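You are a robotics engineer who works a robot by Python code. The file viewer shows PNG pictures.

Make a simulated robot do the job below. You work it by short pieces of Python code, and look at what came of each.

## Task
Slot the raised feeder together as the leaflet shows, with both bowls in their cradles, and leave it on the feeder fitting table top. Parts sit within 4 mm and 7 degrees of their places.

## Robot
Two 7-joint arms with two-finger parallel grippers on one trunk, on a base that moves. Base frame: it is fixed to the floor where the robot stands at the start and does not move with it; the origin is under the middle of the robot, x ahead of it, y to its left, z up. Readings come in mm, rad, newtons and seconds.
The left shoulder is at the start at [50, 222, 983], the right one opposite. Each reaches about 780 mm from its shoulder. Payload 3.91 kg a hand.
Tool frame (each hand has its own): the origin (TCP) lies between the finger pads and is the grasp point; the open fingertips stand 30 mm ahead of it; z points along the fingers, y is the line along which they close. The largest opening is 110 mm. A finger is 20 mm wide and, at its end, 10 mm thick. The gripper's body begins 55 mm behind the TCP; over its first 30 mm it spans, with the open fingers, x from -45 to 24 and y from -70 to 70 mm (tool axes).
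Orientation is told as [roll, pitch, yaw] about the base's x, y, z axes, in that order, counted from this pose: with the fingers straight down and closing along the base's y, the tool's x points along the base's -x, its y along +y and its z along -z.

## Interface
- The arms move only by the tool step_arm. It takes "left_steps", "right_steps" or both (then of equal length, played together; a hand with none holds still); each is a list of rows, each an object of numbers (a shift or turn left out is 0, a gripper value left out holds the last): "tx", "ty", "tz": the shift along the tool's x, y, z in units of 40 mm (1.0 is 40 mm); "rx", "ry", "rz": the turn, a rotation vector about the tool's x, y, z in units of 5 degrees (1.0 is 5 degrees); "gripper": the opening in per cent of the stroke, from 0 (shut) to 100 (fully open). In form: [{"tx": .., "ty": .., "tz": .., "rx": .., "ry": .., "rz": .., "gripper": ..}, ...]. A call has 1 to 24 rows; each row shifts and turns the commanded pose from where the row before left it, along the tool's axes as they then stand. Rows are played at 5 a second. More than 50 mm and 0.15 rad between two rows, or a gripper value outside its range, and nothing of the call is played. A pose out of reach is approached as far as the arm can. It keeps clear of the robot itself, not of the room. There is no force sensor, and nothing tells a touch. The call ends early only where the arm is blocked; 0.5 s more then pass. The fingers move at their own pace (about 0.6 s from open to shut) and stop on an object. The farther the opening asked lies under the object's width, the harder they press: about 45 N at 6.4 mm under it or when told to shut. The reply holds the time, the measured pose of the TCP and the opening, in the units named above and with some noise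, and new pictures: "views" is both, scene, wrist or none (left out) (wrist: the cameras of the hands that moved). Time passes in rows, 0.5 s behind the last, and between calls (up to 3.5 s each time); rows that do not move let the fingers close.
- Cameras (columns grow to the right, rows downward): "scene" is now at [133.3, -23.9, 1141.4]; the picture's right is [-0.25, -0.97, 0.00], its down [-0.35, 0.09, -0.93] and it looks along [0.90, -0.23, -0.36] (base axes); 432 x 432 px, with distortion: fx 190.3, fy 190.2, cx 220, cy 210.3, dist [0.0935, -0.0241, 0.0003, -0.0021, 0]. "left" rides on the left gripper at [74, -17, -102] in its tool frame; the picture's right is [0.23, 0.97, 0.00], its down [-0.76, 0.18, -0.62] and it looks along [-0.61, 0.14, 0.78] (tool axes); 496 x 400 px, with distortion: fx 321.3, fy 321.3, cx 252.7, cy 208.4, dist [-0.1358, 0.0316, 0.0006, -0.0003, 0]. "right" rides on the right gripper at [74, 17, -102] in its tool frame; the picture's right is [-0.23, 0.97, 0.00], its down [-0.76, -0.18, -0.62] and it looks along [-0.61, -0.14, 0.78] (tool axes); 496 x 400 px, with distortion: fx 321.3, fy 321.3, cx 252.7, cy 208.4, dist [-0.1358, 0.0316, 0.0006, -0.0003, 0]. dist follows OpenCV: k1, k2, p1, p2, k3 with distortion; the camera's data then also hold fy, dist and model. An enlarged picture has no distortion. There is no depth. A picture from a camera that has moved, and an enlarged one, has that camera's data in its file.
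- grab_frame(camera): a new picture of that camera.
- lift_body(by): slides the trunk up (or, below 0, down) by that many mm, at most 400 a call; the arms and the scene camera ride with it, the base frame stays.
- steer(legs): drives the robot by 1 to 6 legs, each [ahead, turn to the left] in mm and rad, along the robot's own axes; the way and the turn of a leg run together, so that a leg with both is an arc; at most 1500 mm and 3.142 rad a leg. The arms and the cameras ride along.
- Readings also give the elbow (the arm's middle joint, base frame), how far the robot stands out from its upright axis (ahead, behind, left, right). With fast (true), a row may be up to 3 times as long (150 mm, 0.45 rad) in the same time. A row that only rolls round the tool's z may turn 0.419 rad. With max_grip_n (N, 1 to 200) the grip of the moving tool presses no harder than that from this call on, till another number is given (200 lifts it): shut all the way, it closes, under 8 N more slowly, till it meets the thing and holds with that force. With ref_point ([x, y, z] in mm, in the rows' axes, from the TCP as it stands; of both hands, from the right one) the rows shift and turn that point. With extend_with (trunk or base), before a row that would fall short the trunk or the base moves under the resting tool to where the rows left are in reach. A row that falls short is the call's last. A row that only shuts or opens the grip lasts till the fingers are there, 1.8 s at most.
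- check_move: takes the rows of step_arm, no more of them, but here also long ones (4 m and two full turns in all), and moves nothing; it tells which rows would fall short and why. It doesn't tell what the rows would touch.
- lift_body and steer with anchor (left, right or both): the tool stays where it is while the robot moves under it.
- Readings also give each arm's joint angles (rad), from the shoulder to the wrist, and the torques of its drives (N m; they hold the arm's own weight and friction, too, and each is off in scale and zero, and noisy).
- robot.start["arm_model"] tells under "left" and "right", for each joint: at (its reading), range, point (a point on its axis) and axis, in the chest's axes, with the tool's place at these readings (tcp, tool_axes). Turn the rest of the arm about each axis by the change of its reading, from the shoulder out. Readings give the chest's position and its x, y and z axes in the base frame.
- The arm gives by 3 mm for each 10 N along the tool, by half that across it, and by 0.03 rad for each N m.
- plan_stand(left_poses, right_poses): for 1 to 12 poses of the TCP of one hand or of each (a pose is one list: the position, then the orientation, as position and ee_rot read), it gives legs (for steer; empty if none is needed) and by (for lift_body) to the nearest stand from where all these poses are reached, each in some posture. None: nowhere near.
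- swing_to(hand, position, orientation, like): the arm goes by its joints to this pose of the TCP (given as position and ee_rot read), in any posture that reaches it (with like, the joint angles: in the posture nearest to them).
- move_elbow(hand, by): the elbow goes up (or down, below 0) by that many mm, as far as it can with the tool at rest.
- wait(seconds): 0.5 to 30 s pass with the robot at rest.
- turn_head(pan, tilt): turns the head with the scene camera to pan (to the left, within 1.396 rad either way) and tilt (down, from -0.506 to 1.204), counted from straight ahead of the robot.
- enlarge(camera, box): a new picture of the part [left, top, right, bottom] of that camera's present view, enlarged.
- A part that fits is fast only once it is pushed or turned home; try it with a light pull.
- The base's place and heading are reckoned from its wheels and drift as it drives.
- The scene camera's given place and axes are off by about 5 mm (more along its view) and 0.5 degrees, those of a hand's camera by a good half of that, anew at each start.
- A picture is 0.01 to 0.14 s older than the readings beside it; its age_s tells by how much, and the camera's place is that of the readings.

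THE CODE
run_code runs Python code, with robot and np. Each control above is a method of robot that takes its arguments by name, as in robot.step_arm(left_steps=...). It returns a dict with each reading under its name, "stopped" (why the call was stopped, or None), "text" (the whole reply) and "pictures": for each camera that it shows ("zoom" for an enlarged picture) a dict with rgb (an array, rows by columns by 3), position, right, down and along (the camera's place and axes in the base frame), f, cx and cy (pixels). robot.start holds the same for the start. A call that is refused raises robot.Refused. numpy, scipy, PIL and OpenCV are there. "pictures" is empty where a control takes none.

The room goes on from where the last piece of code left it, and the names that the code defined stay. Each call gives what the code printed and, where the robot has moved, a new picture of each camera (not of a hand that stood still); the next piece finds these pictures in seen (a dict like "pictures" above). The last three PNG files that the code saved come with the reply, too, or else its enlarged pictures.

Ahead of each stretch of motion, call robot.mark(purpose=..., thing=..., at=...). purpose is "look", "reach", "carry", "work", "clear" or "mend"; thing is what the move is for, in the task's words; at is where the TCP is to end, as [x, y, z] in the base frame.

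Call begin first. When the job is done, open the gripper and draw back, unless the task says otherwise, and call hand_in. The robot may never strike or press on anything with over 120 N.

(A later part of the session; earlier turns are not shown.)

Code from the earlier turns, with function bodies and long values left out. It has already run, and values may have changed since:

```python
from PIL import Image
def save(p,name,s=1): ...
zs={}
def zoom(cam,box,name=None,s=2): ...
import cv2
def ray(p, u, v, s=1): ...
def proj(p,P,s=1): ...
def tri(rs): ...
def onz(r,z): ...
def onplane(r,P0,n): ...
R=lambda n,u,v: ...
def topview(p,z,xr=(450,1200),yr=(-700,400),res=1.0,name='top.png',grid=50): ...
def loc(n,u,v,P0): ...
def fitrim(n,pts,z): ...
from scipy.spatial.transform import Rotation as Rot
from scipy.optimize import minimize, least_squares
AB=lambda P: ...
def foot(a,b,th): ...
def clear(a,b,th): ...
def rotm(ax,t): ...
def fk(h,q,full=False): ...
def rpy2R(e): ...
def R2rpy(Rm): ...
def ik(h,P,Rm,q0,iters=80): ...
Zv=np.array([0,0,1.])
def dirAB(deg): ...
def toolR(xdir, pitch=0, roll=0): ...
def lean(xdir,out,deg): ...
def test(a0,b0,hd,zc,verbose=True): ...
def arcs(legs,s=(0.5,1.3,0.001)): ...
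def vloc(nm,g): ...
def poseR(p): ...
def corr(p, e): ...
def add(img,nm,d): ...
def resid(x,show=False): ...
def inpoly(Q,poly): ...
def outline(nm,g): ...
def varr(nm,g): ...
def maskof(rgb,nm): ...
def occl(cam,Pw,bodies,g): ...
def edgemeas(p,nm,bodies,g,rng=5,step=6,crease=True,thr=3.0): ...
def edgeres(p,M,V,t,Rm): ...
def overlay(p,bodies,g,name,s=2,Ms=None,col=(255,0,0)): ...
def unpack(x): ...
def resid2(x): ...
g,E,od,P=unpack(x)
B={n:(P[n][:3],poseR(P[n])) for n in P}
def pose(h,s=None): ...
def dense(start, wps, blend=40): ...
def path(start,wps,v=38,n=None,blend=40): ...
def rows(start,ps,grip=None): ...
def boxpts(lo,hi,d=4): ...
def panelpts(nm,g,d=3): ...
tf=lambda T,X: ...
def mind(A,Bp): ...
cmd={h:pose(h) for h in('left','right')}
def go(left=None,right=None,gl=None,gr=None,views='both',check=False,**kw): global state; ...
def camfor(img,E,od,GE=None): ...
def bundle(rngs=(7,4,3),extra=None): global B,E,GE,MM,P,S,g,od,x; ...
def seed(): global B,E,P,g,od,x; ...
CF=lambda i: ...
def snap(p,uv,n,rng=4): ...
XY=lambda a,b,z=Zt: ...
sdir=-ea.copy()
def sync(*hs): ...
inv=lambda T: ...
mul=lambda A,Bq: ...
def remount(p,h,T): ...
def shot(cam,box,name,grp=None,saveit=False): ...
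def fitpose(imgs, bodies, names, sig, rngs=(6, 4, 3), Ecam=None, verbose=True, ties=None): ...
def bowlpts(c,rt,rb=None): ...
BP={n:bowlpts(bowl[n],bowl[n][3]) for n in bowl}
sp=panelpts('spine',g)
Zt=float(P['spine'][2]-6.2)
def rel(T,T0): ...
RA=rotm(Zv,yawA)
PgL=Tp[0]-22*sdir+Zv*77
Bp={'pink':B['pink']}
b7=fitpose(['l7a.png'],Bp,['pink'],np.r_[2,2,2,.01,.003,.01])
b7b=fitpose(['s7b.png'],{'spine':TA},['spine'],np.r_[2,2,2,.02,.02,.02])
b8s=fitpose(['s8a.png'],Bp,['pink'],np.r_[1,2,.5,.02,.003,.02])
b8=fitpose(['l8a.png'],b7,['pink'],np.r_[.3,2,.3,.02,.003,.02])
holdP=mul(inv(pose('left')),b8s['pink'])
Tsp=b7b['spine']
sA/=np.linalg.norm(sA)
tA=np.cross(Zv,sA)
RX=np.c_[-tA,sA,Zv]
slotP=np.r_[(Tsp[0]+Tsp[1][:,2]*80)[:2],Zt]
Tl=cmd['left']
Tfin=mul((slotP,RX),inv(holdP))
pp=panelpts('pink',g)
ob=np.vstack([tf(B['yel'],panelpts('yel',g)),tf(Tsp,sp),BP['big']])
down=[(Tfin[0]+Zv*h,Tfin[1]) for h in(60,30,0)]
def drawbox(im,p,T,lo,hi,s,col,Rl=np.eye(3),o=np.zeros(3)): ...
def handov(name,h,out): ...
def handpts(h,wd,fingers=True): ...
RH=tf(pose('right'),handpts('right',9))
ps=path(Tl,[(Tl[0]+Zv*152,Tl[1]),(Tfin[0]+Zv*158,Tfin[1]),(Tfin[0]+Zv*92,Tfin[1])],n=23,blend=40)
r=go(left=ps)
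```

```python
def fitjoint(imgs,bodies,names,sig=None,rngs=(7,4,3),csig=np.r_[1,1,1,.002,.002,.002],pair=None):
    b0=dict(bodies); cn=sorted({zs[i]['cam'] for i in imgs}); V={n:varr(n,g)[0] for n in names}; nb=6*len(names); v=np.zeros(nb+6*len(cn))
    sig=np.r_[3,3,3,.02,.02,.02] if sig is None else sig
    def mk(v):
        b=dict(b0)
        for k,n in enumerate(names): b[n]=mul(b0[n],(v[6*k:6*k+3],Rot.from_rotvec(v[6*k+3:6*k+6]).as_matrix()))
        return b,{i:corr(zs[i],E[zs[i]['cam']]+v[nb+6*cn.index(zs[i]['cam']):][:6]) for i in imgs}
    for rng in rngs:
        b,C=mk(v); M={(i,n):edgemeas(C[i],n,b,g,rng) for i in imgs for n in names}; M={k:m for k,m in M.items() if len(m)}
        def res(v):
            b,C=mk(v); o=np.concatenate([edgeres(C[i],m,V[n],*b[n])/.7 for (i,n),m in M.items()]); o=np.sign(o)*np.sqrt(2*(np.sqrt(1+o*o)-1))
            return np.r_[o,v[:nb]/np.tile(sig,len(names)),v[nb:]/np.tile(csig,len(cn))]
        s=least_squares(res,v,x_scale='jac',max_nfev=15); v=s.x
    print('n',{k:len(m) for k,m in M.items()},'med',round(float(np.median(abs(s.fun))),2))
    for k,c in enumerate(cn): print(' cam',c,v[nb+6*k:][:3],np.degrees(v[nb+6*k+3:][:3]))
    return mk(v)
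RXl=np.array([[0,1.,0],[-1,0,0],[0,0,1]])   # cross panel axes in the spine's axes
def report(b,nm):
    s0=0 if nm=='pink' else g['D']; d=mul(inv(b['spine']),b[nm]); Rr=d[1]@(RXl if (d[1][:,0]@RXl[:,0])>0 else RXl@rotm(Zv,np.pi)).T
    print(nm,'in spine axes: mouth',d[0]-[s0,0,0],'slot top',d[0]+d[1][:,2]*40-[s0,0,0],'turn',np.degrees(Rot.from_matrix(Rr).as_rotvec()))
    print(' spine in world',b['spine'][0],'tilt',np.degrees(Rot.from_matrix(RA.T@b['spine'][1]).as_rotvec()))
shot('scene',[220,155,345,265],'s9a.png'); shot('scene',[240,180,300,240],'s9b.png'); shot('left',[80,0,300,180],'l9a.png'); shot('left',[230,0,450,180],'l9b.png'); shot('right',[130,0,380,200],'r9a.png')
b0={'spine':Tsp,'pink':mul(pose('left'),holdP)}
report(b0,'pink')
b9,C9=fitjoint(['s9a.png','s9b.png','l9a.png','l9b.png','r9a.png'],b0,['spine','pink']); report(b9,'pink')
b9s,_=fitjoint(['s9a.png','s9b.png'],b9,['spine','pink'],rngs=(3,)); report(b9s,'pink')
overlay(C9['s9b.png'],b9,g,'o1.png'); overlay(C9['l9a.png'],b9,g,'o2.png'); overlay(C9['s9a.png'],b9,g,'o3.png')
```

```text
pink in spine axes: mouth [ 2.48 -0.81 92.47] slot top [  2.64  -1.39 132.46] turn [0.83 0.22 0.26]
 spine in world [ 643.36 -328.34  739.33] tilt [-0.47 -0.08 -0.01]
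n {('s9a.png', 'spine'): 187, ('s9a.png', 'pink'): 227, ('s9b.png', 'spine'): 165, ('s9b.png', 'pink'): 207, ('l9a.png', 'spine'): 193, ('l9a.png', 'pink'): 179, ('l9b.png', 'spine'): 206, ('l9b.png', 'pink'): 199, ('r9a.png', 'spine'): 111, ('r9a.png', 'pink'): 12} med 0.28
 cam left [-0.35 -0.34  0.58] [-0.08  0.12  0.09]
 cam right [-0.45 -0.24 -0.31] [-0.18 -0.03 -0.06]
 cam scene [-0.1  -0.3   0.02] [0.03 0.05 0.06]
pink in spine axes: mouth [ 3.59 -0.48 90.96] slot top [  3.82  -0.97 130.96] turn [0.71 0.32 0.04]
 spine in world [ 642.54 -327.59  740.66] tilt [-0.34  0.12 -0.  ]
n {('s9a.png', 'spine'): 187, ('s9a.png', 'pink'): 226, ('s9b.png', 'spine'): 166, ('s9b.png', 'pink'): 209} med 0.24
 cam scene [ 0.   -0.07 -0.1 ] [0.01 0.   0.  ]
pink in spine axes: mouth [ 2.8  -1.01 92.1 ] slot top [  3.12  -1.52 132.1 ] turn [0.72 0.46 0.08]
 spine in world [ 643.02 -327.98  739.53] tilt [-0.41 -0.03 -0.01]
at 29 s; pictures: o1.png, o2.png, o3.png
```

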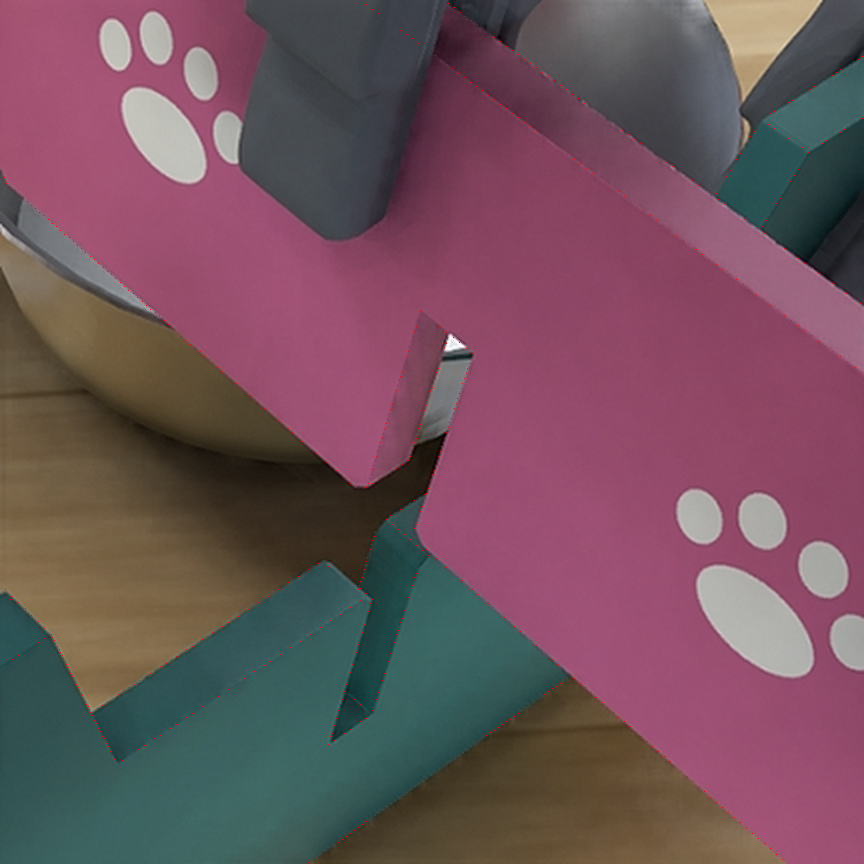

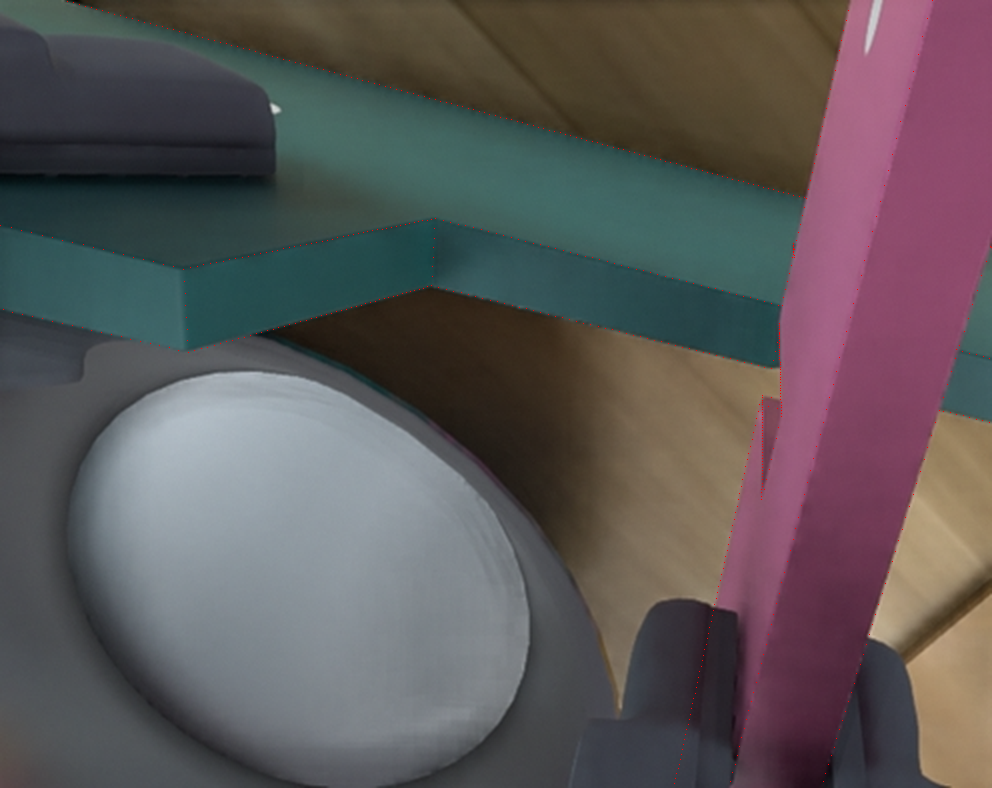

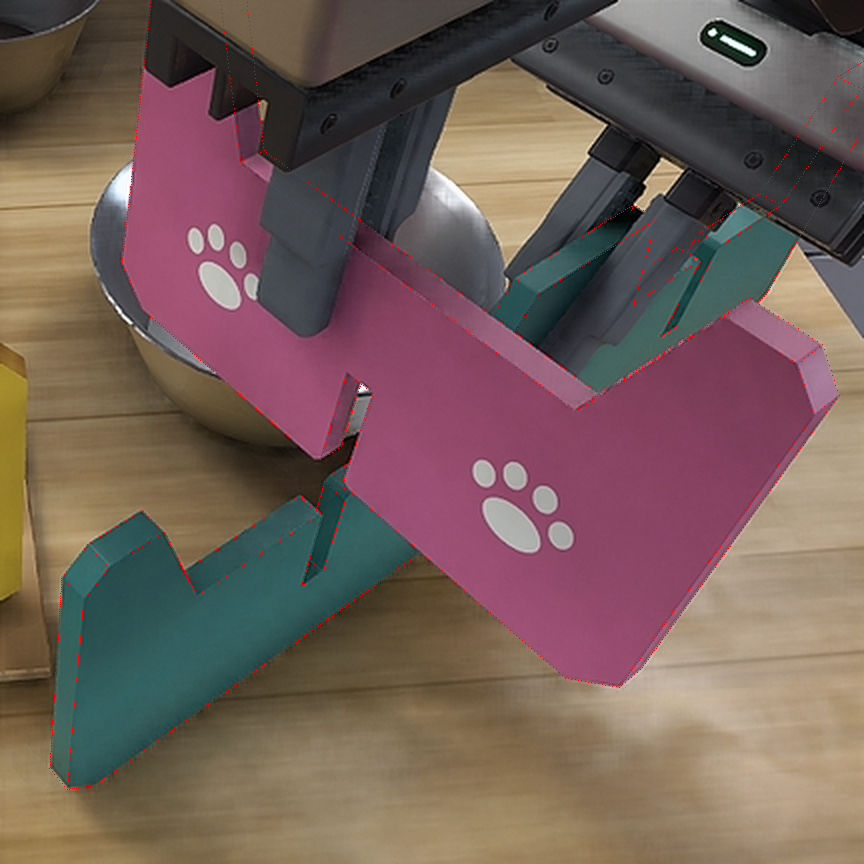

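```python
def target(b,nm,h,hgt,flip=False,off=(0,0)):
    s0=0 if nm=='pink' else g['D']; d=mul(inv(b['spine']),b[nm]); Rl=RXl if (d[1][:,0]@RXl[:,0])>0 else RXl@rotm(Zv,np.pi)
    Tn=mul(b['spine'],(np.array([s0+off[0],off[1],hgt]),Rl)); hp=mul(inv(pose(h)),b[nm]); return mul(Tn,inv(hp)),hp
sync('left'); T1,holdP=target(b9,'pink','left',82.5); print(T1[0]-cmd['left'][0])
robot.mark(purpose='work',thing='pink cross panel into the spine slot',at=[float(v) for v in T1[0]-Zv*82.5])
r=go(left=path(cmd['left'],[(T1[0]+Zv*4,T1[1]),T1],n=3,blend=2),views='none')
def meas(tag,b,h,hp,nm,boxes,rngs=(6,4,3)):
    ims=[]
    for k,(c,bx) in enumerate(boxes): shot(c,bx,f'{tag}{k}'); ims.append(f'{tag}{k}')
    b0=dict(b); b0[nm]=mul(pose(h),hp); report(b0,nm)
    bb,C=fitjoint(ims,b0,['spine',nm],rngs=rngs); report(bb,nm); return bb,C
boxesP=[('scene',[220,155,345,265]),('scene',[240,180,300,240]),('left',[80,0,300,180]),('left',[230,0,450,180]),('right',[130,0,380,200])]
b10,C=meas('m10',b9,'left',holdP,'pink',boxesP)
overlay(C['m101'],b10,g,'o1.png'); overlay(C['m102'],b10,g,'o2.png')
```

```text
[-0.45  4.26 -8.74]
left [ 663.5 -316.7  903.5] err [-0.95  1.44  0.84] rot err deg [-0.32  0.07 -0.08] w 8.5 q [1.845, -0.134, -1.674, 1.368, 1.868, -1.494, 2.014] tq [11.92, 3.27, 5.86, -1.99, 0.1, 0.12, -0.02]
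t 29.7 stopped None chest [299.6, -159.7, 1032.3]
pink in spine axes: mouth [-1.39 -0.53 83.41] slot top [ -1.57  -0.39 123.41] turn [-0.2  -0.26 -0.08]
 spine in world [ 642.54 -327.59  740.66] tilt [-0.34  0.12 -0.  ]
n {('m100', 'spine'): 190, ('m100', 'pink'): 223, ('m101', 'spine'): 164, ('m101', 'pink'): 207, ('m102', 'spine'): 201, ('m102', 'pink'): 175, ('m103', 'spine'): 214, ('m103', 'pink'): 202, ('m104', 'spine'): 111, ('m104', 'pink'): 14} med 0.27
 cam left [-0.77 -0.59  0.54] [-0.19  0.24  0.09]
 cam right [-0.67 -0.25 -0.53] [-0.17 -0.05 -0.03]
 cam scene [-0.64 -0.21 -0.02] [ 0.04  0.14 -0.  ]
pink in spine axes: mouth [-1.38 -0.24 83.23] slot top [ -1.39  -0.2  123.23] turn [-0.05 -0.01  0.03]
 spine in world [ 642.37 -327.85  740.85] tilt [-0.4   0.   -0.02]
at 30 s; pictures: scene, left, o1.png, o2.png
```

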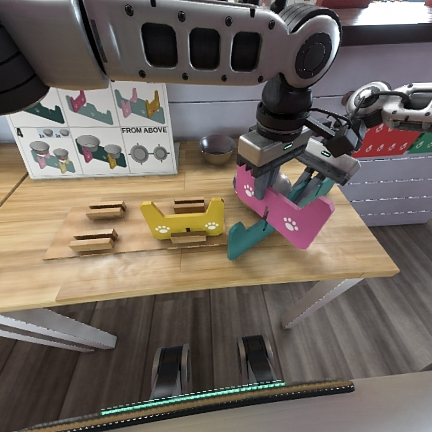

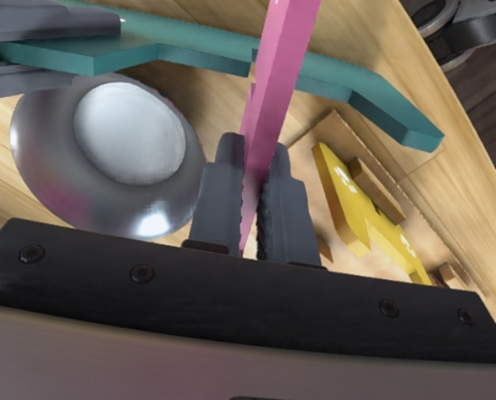

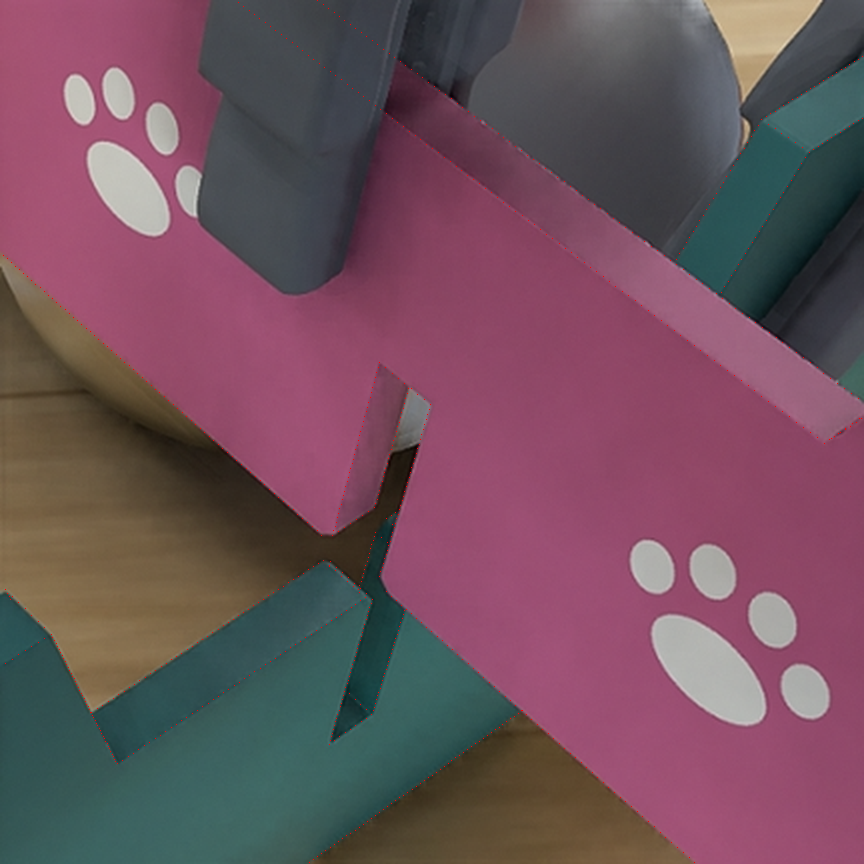

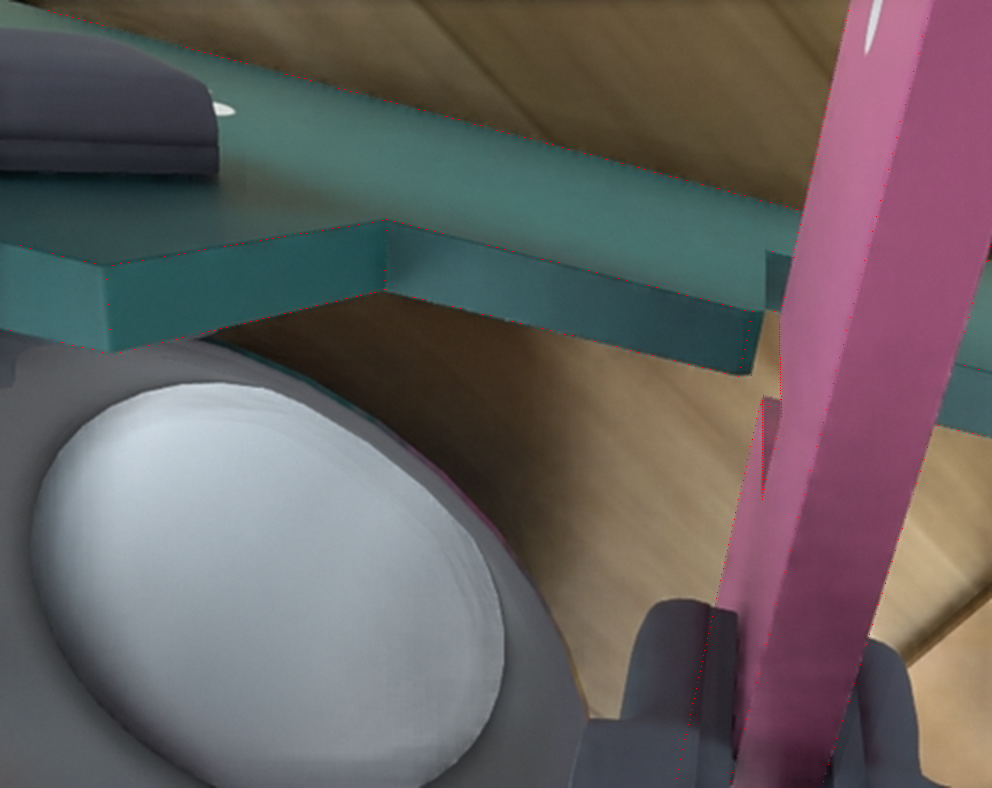

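```python
sync('left'); T1,holdP=target(b10,'pink','left',46,off=(-0.3,0)); print(T1[0]-cmd['left'][0])
r=go(left=path(cmd['left'],[T1],n=5),views='none')
b11,C=meas('m11',b10,'left',holdP,'pink',boxesP)
overlay(C['m111'],b11,g,'o1.png'); overlay(C['m112'],b11,g,'o2.png')
```

```text
[  0.39  -1.04 -37.22]
left [ 665.5 -317.6  866.5] err [1.61 0.14 0.22] rot err deg [-0.03  0.04  0.03] w 8.5 q [1.777, -0.147, -1.723, 1.372, 1.812, -1.438, 2.023] tq [12.12, 2.48, 5.8, -1.4, 0.04, 0.18, 0.03]
t 31.2 stopped None chest [299.6, -159.7, 1032.3]
pink in spine axes: mouth [ 0.29  1.45 46.25] slot top [ 0.28  1.48 86.25] turn [-0.05 -0.01  0.03]
 spine in world [ 642.37 -327.85  740.85] tilt [-0.4   0.   -0.02]
n {('m110', 'spine'): 209, ('m110', 'pink'): 179, ('m111', 'spine'): 175, ('m111', 'pink'): 173, ('m112', 'spine'): 188, ('m112', 'pink'): 161, ('m113', 'spine'): 211, ('m113', 'pink'): 182, ('m114', 'spine'): 107, ('m114', 'pink'): 81} med 0.27
 cam left [-1.07 -1.88  0.48] [-0.23  0.28  0.09]
 cam right [-0.01 -0.5  -1.47] [-0.22 -0.13  0.02]
 cam scene [-1.04 -0.13 -0.13] [0.05 0.09 0.03]
pink in spine axes: mouth [ 1.08  0.09 45.98] slot top [ 1.13  0.09 85.98] turn [0.   0.07 0.08]
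 spine in world [ 642.7  -327.26  740.59] tilt [-0.36 -0.01 -0.02]
at 31 s; pictures: scene, left, o1.png, o2.png
```

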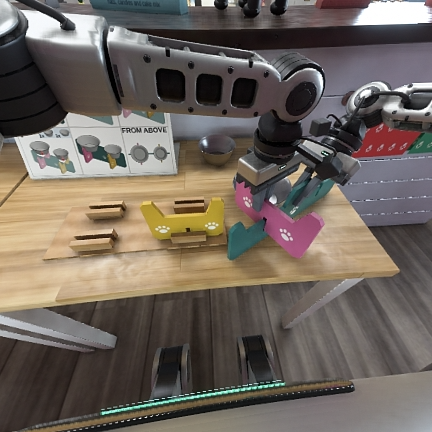

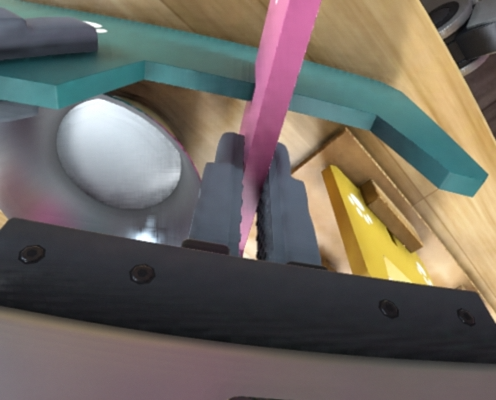

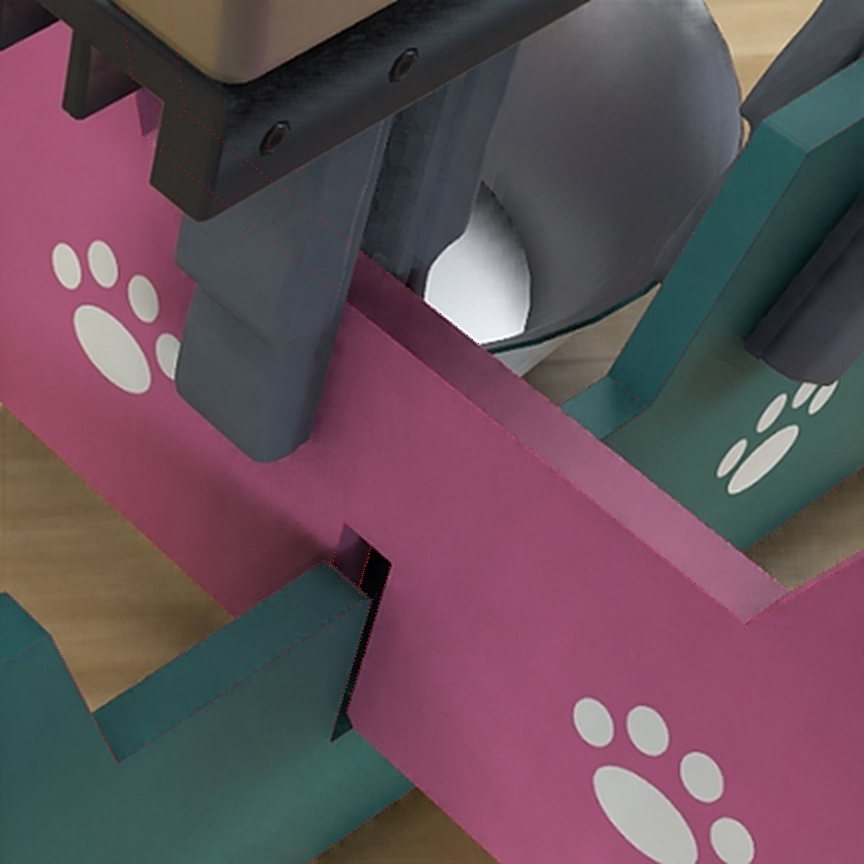

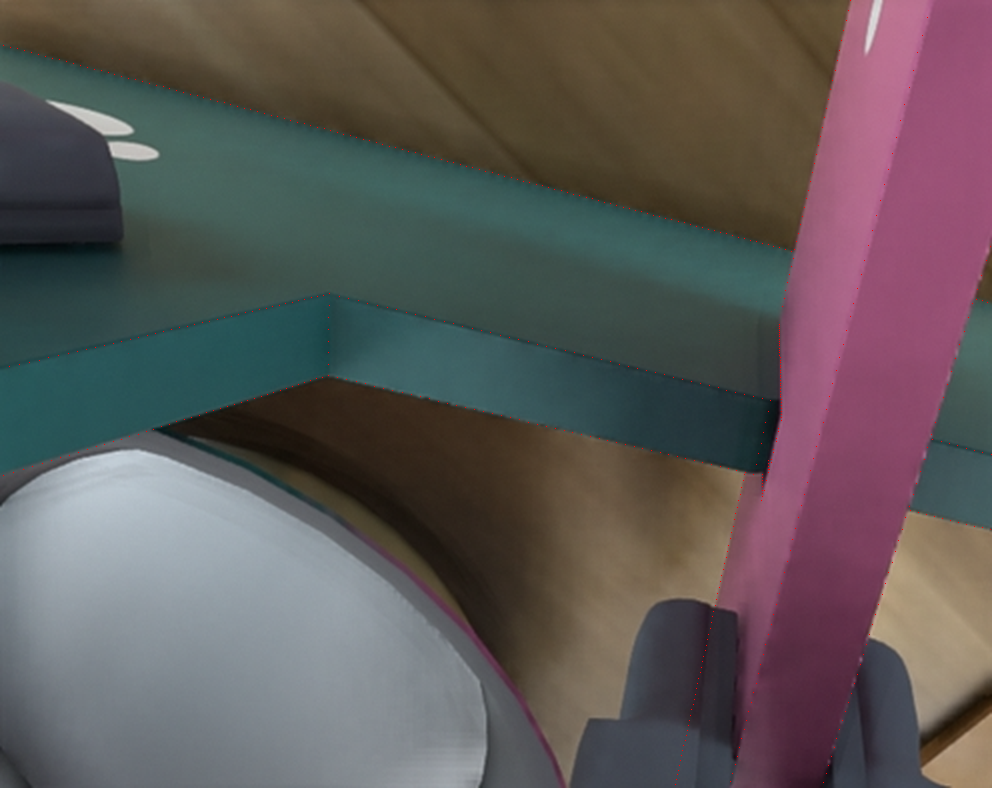

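```python
sync('left'); T1,holdP=target(b11,'pink','left',34,off=(0.5,0)); T2,_=target(b11,'pink','left',-1.5,off=(0.5,0)); print(T2[0]-cmd['left'][0])
ps=path(cmd['left'],[T1],n=3)+path(T1,[T2],n=5)
r=go(left=ps,views='none'); print(r['right_position'],r['right_joint torques'])
b12,C=meas('m12',b11,'left',holdP,'pink',boxesP)
overlay(C['m121'],b12,g,'o1.png'); overlay(C['m122'],b12,g,'o2.png'); overlay(C['m120'],b12,g,'o3.png')
```

```text
[ -0.62   0.41 -47.48]
left [ 664.4 -317.9  820.7] err [-0.48 -0.71  1.68] rot err deg [ 0.1  -0.33 -0.2 ] w 8.5 q [1.7, -0.155, -1.798, 1.382, 1.742, -1.356, 2.037] tq [11.38, 2.05, 4.54, -1.22, -0.05, 0.16, -0.09]
t 33.1 stopped None chest [297.4, -159.6, 1035.2]
[688.3, -421.0, 838.6] [8.88, -1.34, 5.65, 0.77, 0.21, -0.09, -0.04]
pink in spine axes: mouth [ 0.92 -0.26  0.03] slot top [ 0.88 -0.5  40.03] turn [ 0.35 -0.05 -0.2 ]
 spine in world [ 642.7  -327.26  740.59] tilt [-0.36 -0.01 -0.02]
n {('m120', 'spine'): 194, ('m120', 'pink'): 140, ('m121', 'spine'): 222, ('m121', 'pink'): 133, ('m122', 'spine'): 221, ('m122', 'pink'): 139, ('m123', 'spine'): 183, ('m123', 'pink'): 162, ('m124', 'spine'): 106, ('m124', 'pink'): 73} med 0.31
 cam left [-0.07 -1.06  0.59] [-0.13  0.06 -0.01]
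 cam right [-0.34  0.46 -0.43] [ 0.05 -0.02 -0.11]
 cam scene [-0.93 -0.56 -0.25] [ 0.03  0.16 -0.04]
pink in spine axes: mouth [-0.04  0.18  0.19] slot top [-0.2  -0.01 40.19] turn [ 0.27 -0.23 -0.2 ]
 spine in world [ 642.81 -327.88  740.94] tilt [-0.34 -0.02 -0.04]
at 33 s; pictures: scene, left, o1.png, o2.png, o3.png
```

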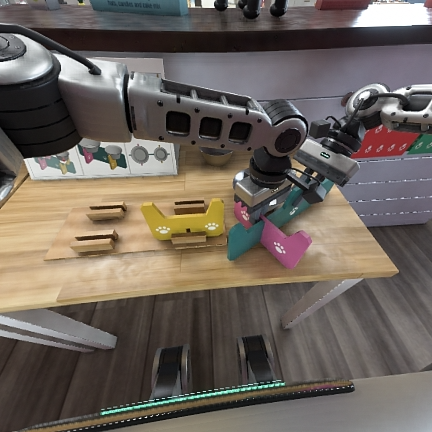

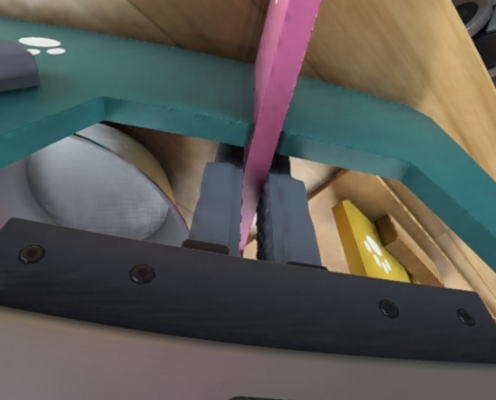

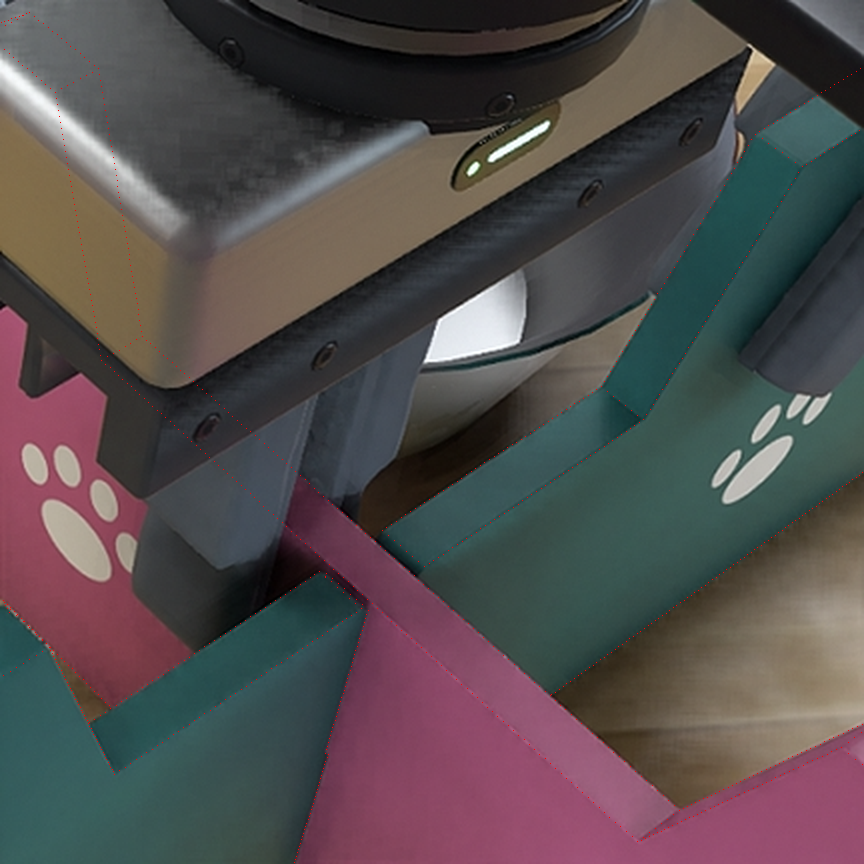

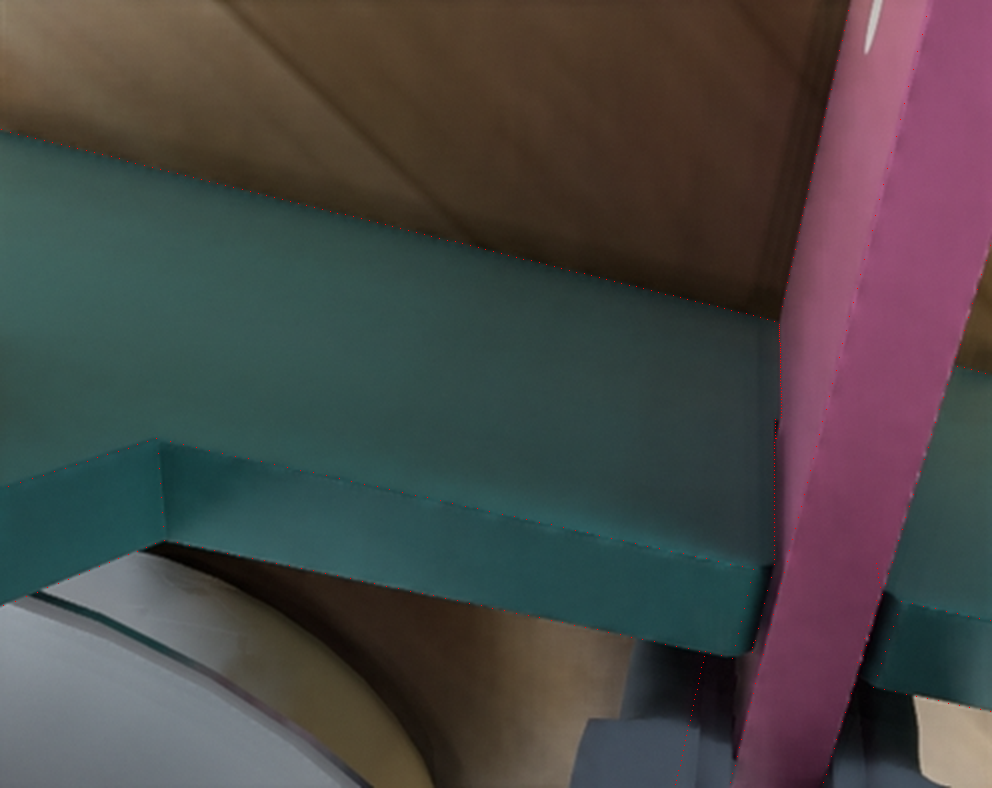

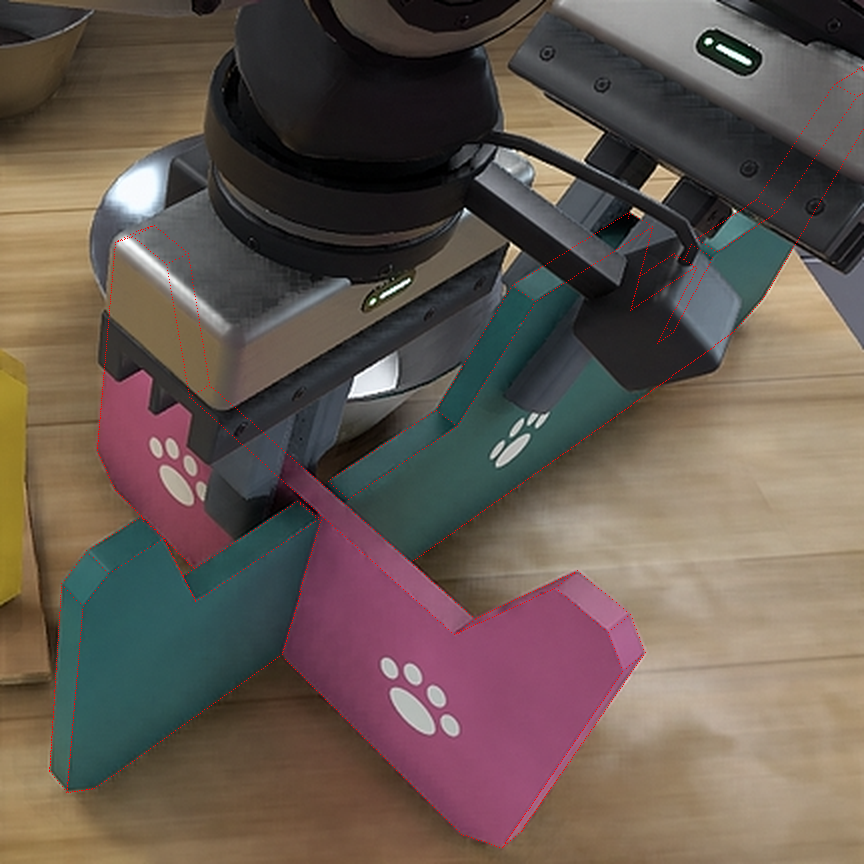

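```python
Th=cmd['left']
robot.mark(purpose='work',thing='pink cross panel: press home and try with a light pull',at=[float(v) for v in pose('left')[0]])
r=go(left=[(Th[0]-Zv*2.5,Th[1]),(Th[0]-Zv*5,Th[1])],views='none')
r=go(left=[(Th[0],Th[1]),(Th[0]+Zv*5,Th[1])],views='none'); print(r['right_position'],r['right_joint torques'])
b13,C=meas('m13',b12,'left',holdP,'pink',boxesP)
overlay(C['m131'],b13,g,'o1.png'); overlay(C['m132'],b13,g,'o2.png')
```

```text
left [ 664.5 -318.   820.6] err [-0.38 -0.81  6.58] rot err deg [ 0.15 -0.44 -0.2 ] w 8.5 q [1.696, -0.159, -1.798, 1.377, 1.742, -1.358, 2.033] tq [7.2, 1.05, 1.87, -1.67, -0.38, 0.64, -0.06]
t 33.9 stopped None chest [297.0, -159.2, 1035.3]
left [ 663.8 -317.2  823.2] err [-1.08 -0.01 -0.82] rot err deg [-0.07 -0.23 -0.2 ] w 8.5 q [1.7, -0.152, -1.789, 1.384, 1.745, -1.361, 2.033] tq [12.74, 2.23, 5.93, -1.1, 0.14, 0.0, -0.01]
t 34.7 stopped None chest [297.9, -159.6, 1034.9]
[688.3, -421.0, 838.6] [8.83, -1.48, 5.64, 0.24, 0.21, -0.04, -0.09]
pink in spine axes: mouth [-0.42 -0.59  2.25] slot top [-0.52 -0.69 42.25] turn [ 0.15 -0.15 -0.18]
 spine in world [ 642.81 -327.88  740.94] tilt [-0.34 -0.02 -0.04]
n {('m130', 'spine'): 195, ('m130', 'pink'): 143, ('m131', 'spine'): 212, ('m131', 'pink'): 139, ('m132', 'spine'): 212, ('m132', 'pink'): 139, ('m133', 'spine'): 180, ('m133', 'pink'): 163, ('m134', 'spine'): 102, ('m134', 'pink'): 67} med 0.31
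 cam left [-0.5  -0.84  0.63] [-0.06  0.09  0.05]
 cam right [-0.25  0.4  -0.92] [ 0.08 -0.01 -0.05]
 cam scene [-0.85  0.16 -0.2 ] [ 0.05  0.11 -0.08]
pink in spine axes: mouth [-0.15 -0.28  3.05] slot top [-0.34 -0.19 43.05] turn [-0.12 -0.28 -0.27]
 spine in world [ 642.54 -327.5   740.62] tilt [-0.32  0.02  0.04]
at 35 s; pictures: scene, o1.png, o2.png
```

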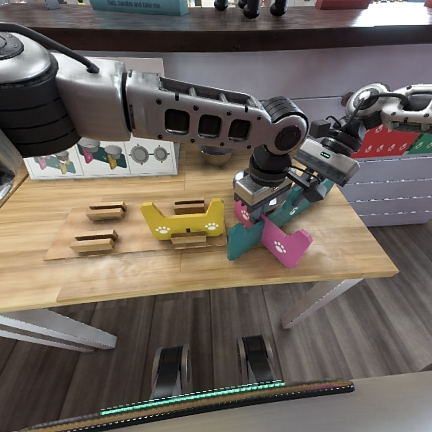

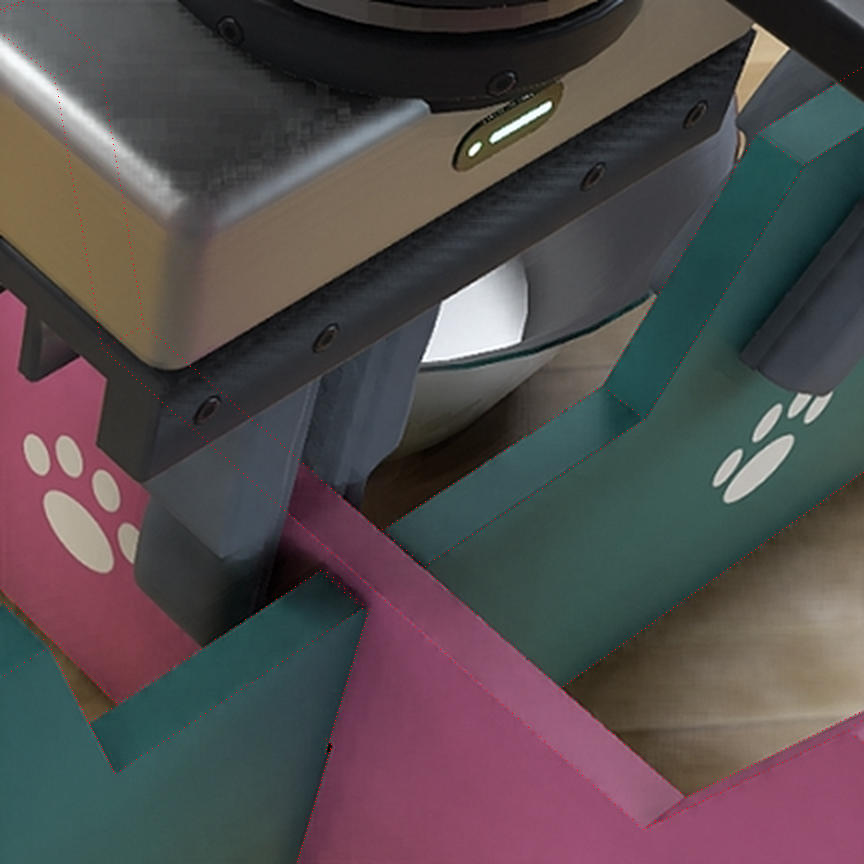

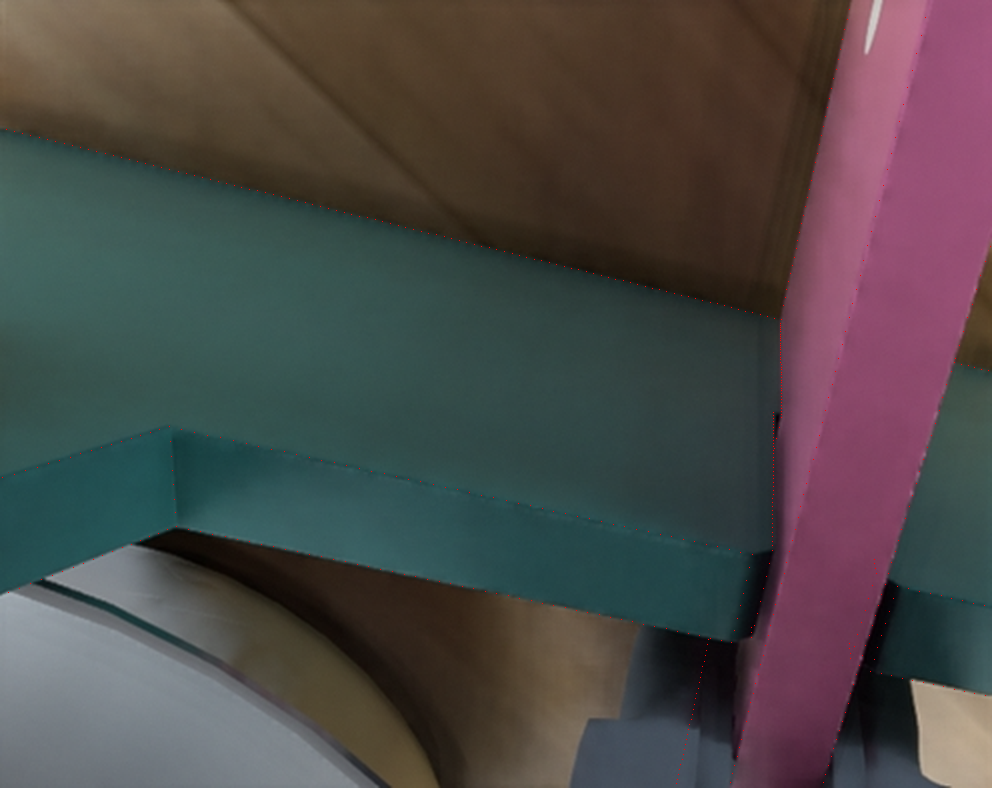

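```python
robot.mark(purpose='work',thing='pink cross panel: seat it',at=[float(v) for v in Th[0]+Zv*1.5])
r=go(left=[(Th[0]-Zv*0.5,Th[1]),(Th[0]-Zv*0.5,Th[1])],views='none')
Tl=cmd['left']
waitL=(XY(640,190,965),toolR(dirAB(270)))
ps=[Tl]+path(Tl,[(Tl[0]+Zv*125,Tl[1]),waitL],v=38,blend=40)
ob=np.vstack([tf(B['yel'],panelpts('yel',g)),tf(b12['spine'],sp),tf(b12['pink'],pp),BP['big']]); RH=tf(pose('right'),handpts('right',9))
print(len(ps),[round(mind(tf(T,handpts('left',33)),ob)) for T in ps],[round(mind(tf(T,handpts('left',33)),RH)) for T in ps])
go(left=ps,gl=30,check=True)
robot.mark(purpose='clear',thing='pink cross panel',at=[float(v) for v in waitL[0]])
r=go(left=ps,gl=30)
shot('scene',[220,160,345,280],'s14a.png'); shot('right',[130,0,380,200],'r14a.png')
b14,C=fitjoint(['s14a.png','r14a.png'],b12,['spine','pink']); report(b14,'pink'); overlay(C['s14a.png'],b14,g,'o1.png')
```

```text
left [ 664.9 -316.9  820.8] err [0.02 0.29 2.28] rot err deg [ 0.   -0.38 -0.15] w 8.5 q [1.695, -0.152, -1.794, 1.388, 1.737, -1.356, 2.039] tq [10.16, 1.9, 3.71, -1.36, -0.04, -0.28, -0.05]
t 35.3 stopped None chest [297.5, -159.6, 1035.2]
17 [8, 10, 10, 23, 43, 50, 48, 47, 52, 62, 57, 64, 73, 87, 107, 120, 124] [44, 46, 35, 29, 29, 39, 63, 96, 129, 164, 200, 237, 274, 312, 341, 359, 365]
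every row is in reach
left [775.3  24.3 963.2] err [-0.11  0.4  -1.8 ] rot err deg [0.18 0.04 0.  ] w 33.4 q [1.902, 0.824, -1.625, 1.66, 1.813, -1.742, 0.833] tq [11.64, -1.48, 5.67, -1.43, -0.01, 0.05, 0.05]
t 39.4 stopped None chest [299.6, -160.9, 1032.3]
n {('s14a.png', 'spine'): 236, ('s14a.png', 'pink'): 202, ('r14a.png', 'spine'): 115, ('r14a.png', 'pink'): 78} med 0.13
 cam right [ 0.05  1.11 -0.97] [ 0.19 -0.03 -0.11]
 cam scene [-0.85  0.85  0.15] [ 0.04  0.11 -0.03]
pink in spine axes: mouth [-0.71 -0.1   0.85] slot top [-0.72 -0.32 40.85] turn [ 0.32 -0.   -0.11]
 spine in world [ 642.7  -327.86  739.17] tilt [-0.3  -0.16 -0.02]
at 39 s; pictures: scene, left, o1.png
```

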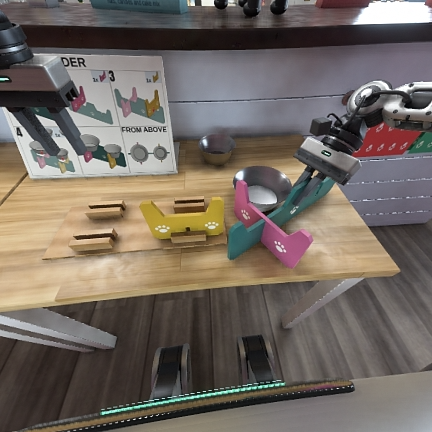

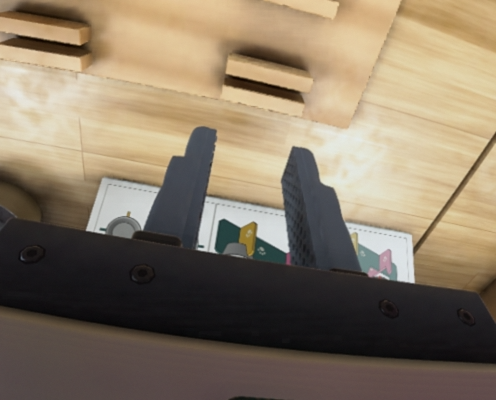

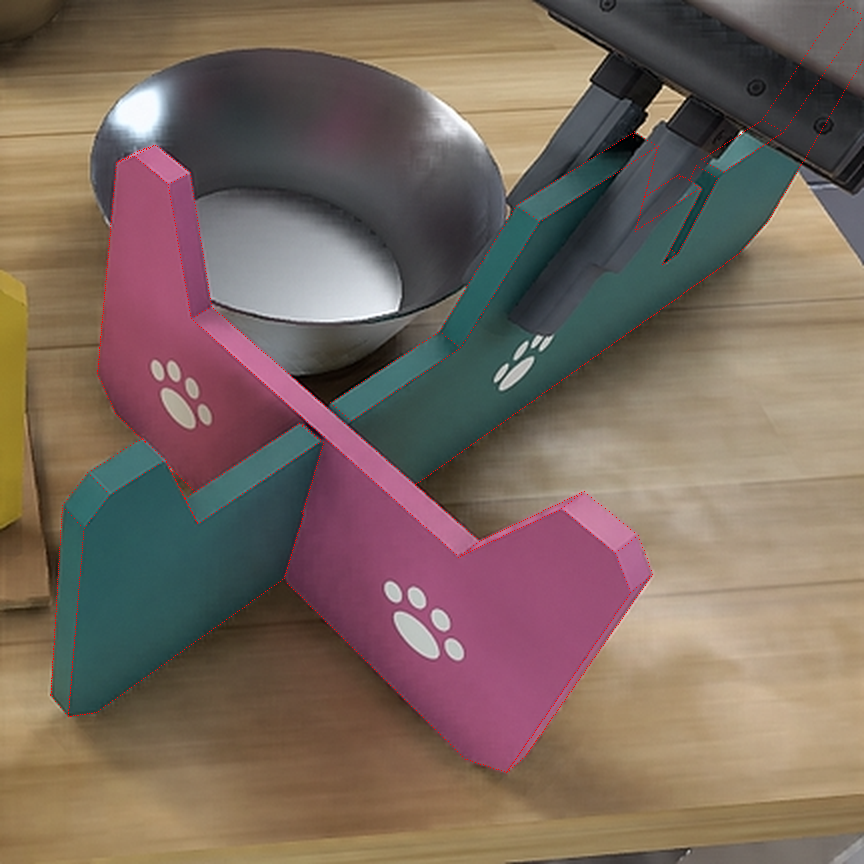

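```python
sync('right'); Tr=cmd['right']; Ty=B['yel']
RgY=toolR(-sdir); PgY=Ty[0]+23*sdir+Zv*78
up=(Tr[0]+Zv*115+sA*25,Tr[1])
psA=[Tr]+path(Tr,[up,(PgY+Zv*125,RgY),(PgY,RgY)],v=38,blend=45)
ob=np.vstack([tf(B['yel'],panelpts('yel',g)),tf(b14['spine'],sp),tf(b14['pink'],pp),BP['big']]); LH=tf(pose('left'),handpts('left',33))
print(len(psA),[round(mind(tf(T,handpts('right',36)),ob)) for T in psA],[round(mind(tf(T,handpts('right',36)),LH)) for T in psA])
go(right=psA,gr=33,check=True)
```

```text
18 [13, 13, 13, 13, 29, 50, 58, 64, 58, 53, 53, 48, 39, 30, 21, 14, 14, 8] [365, 365, 367, 372, 377, 364, 331, 284, 236, 188, 142, 97, 68, 55, 62, 79, 90, 91]
every row is in reach
at 39 s; pictures: scene
```

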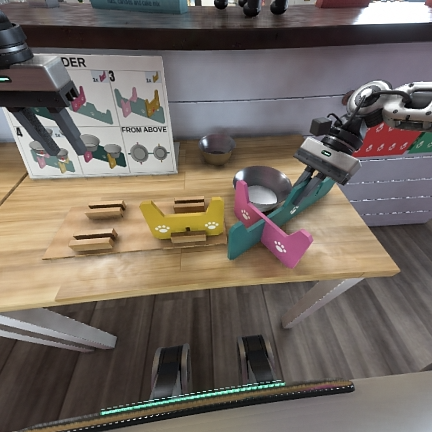

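```python
PgY=Ty[0]+23*sdir+Zv*80
psA=[Tr]+path(Tr,[up,(PgY+Zv*125,RgY),(PgY,RgY)],n=20,blend=45)
robot.mark(purpose='reach',thing='yellow cross panel',at=[float(v) for v in PgY])
r=go(right=psA,gr=33)
shot('right',[120,0,380,265],'r15a.png'); shot('scene',[125,175,240,265],'s15a.png'); shot('scene',[220,150,350,280],'s15b.png')
By={'yel':B['yel']}
b15=fitpose(['r15a.png'],By,['yel'],np.r_[2,2,2,.01,.003,.01]); b15s=fitpose(['s15a.png'],By,['yel'],np.r_[2,2,2,.01,.003,.01])
print('TCP in yellow',inv(mul(inv(pose('right')),b15['yel']))[0],inv(mul(inv(pose('right')),b15s['yel']))[0],np.degrees(Rot.from_matrix(pose('right')[1]@RgY.T).as_rotvec()))
b15b,C=fitjoint(['s15b.png'],b14,['spine','pink']); report(b15b,'pink'); overlay(C['s15b.png'],b15b,g,'o1.png'); overlay(corr(zs['r15a.png'],E['right']),b15,g,'o2.png')
```

```text
right [ 675.2 -179.4  825. ] err [-3.4   1.3  -1.62] rot err deg [-0.08  0.3   0.33] w 36.8 q [2.044, 0.077, -2.142, 1.758, -1.124, 1.018, -0.148] tq [10.79, 1.34, 5.32, -1.19, -0.1, -0.12, 0.0]
t 44.2 stopped None chest [298.7, -158.8, 1033.7]
n {(0, 'yel'): 153} med 0.45
yel shift [-1.05 -0.65 -0.26] turn [0.22 0.19 0.04] sd [0.25 0.1  0.39] [0.08 0.16 0.04]
n {(0, 'yel'): 140} med 0.11
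yel shift [ 0.05  0.25 -0.55] turn [-0.06  0.01  0.06] sd [0.13 0.19 0.25] [0.09 0.08 0.09]
TCP in yellow [22.84 -2.59 78.74] [21.98 -3.88 78.94] [-0.08  0.3   0.33]
n {('s15b.png', 'spine'): 284, ('s15b.png', 'pink'): 187} med 0.1
 cam scene [0.03 0.08 0.03] [-0.01  0.01 -0.  ]
pink in spine axes: mouth [-0.96 -0.28  0.9 ] slot top [-0.89 -0.29 40.9 ] turn [ 0.01  0.1  -0.16]
 spine in world [ 643.05 -327.85  739.51] tilt [ 0.   -0.07  0.02]
at 44 s; pictures: scene, right, o1.png, o2.png
```

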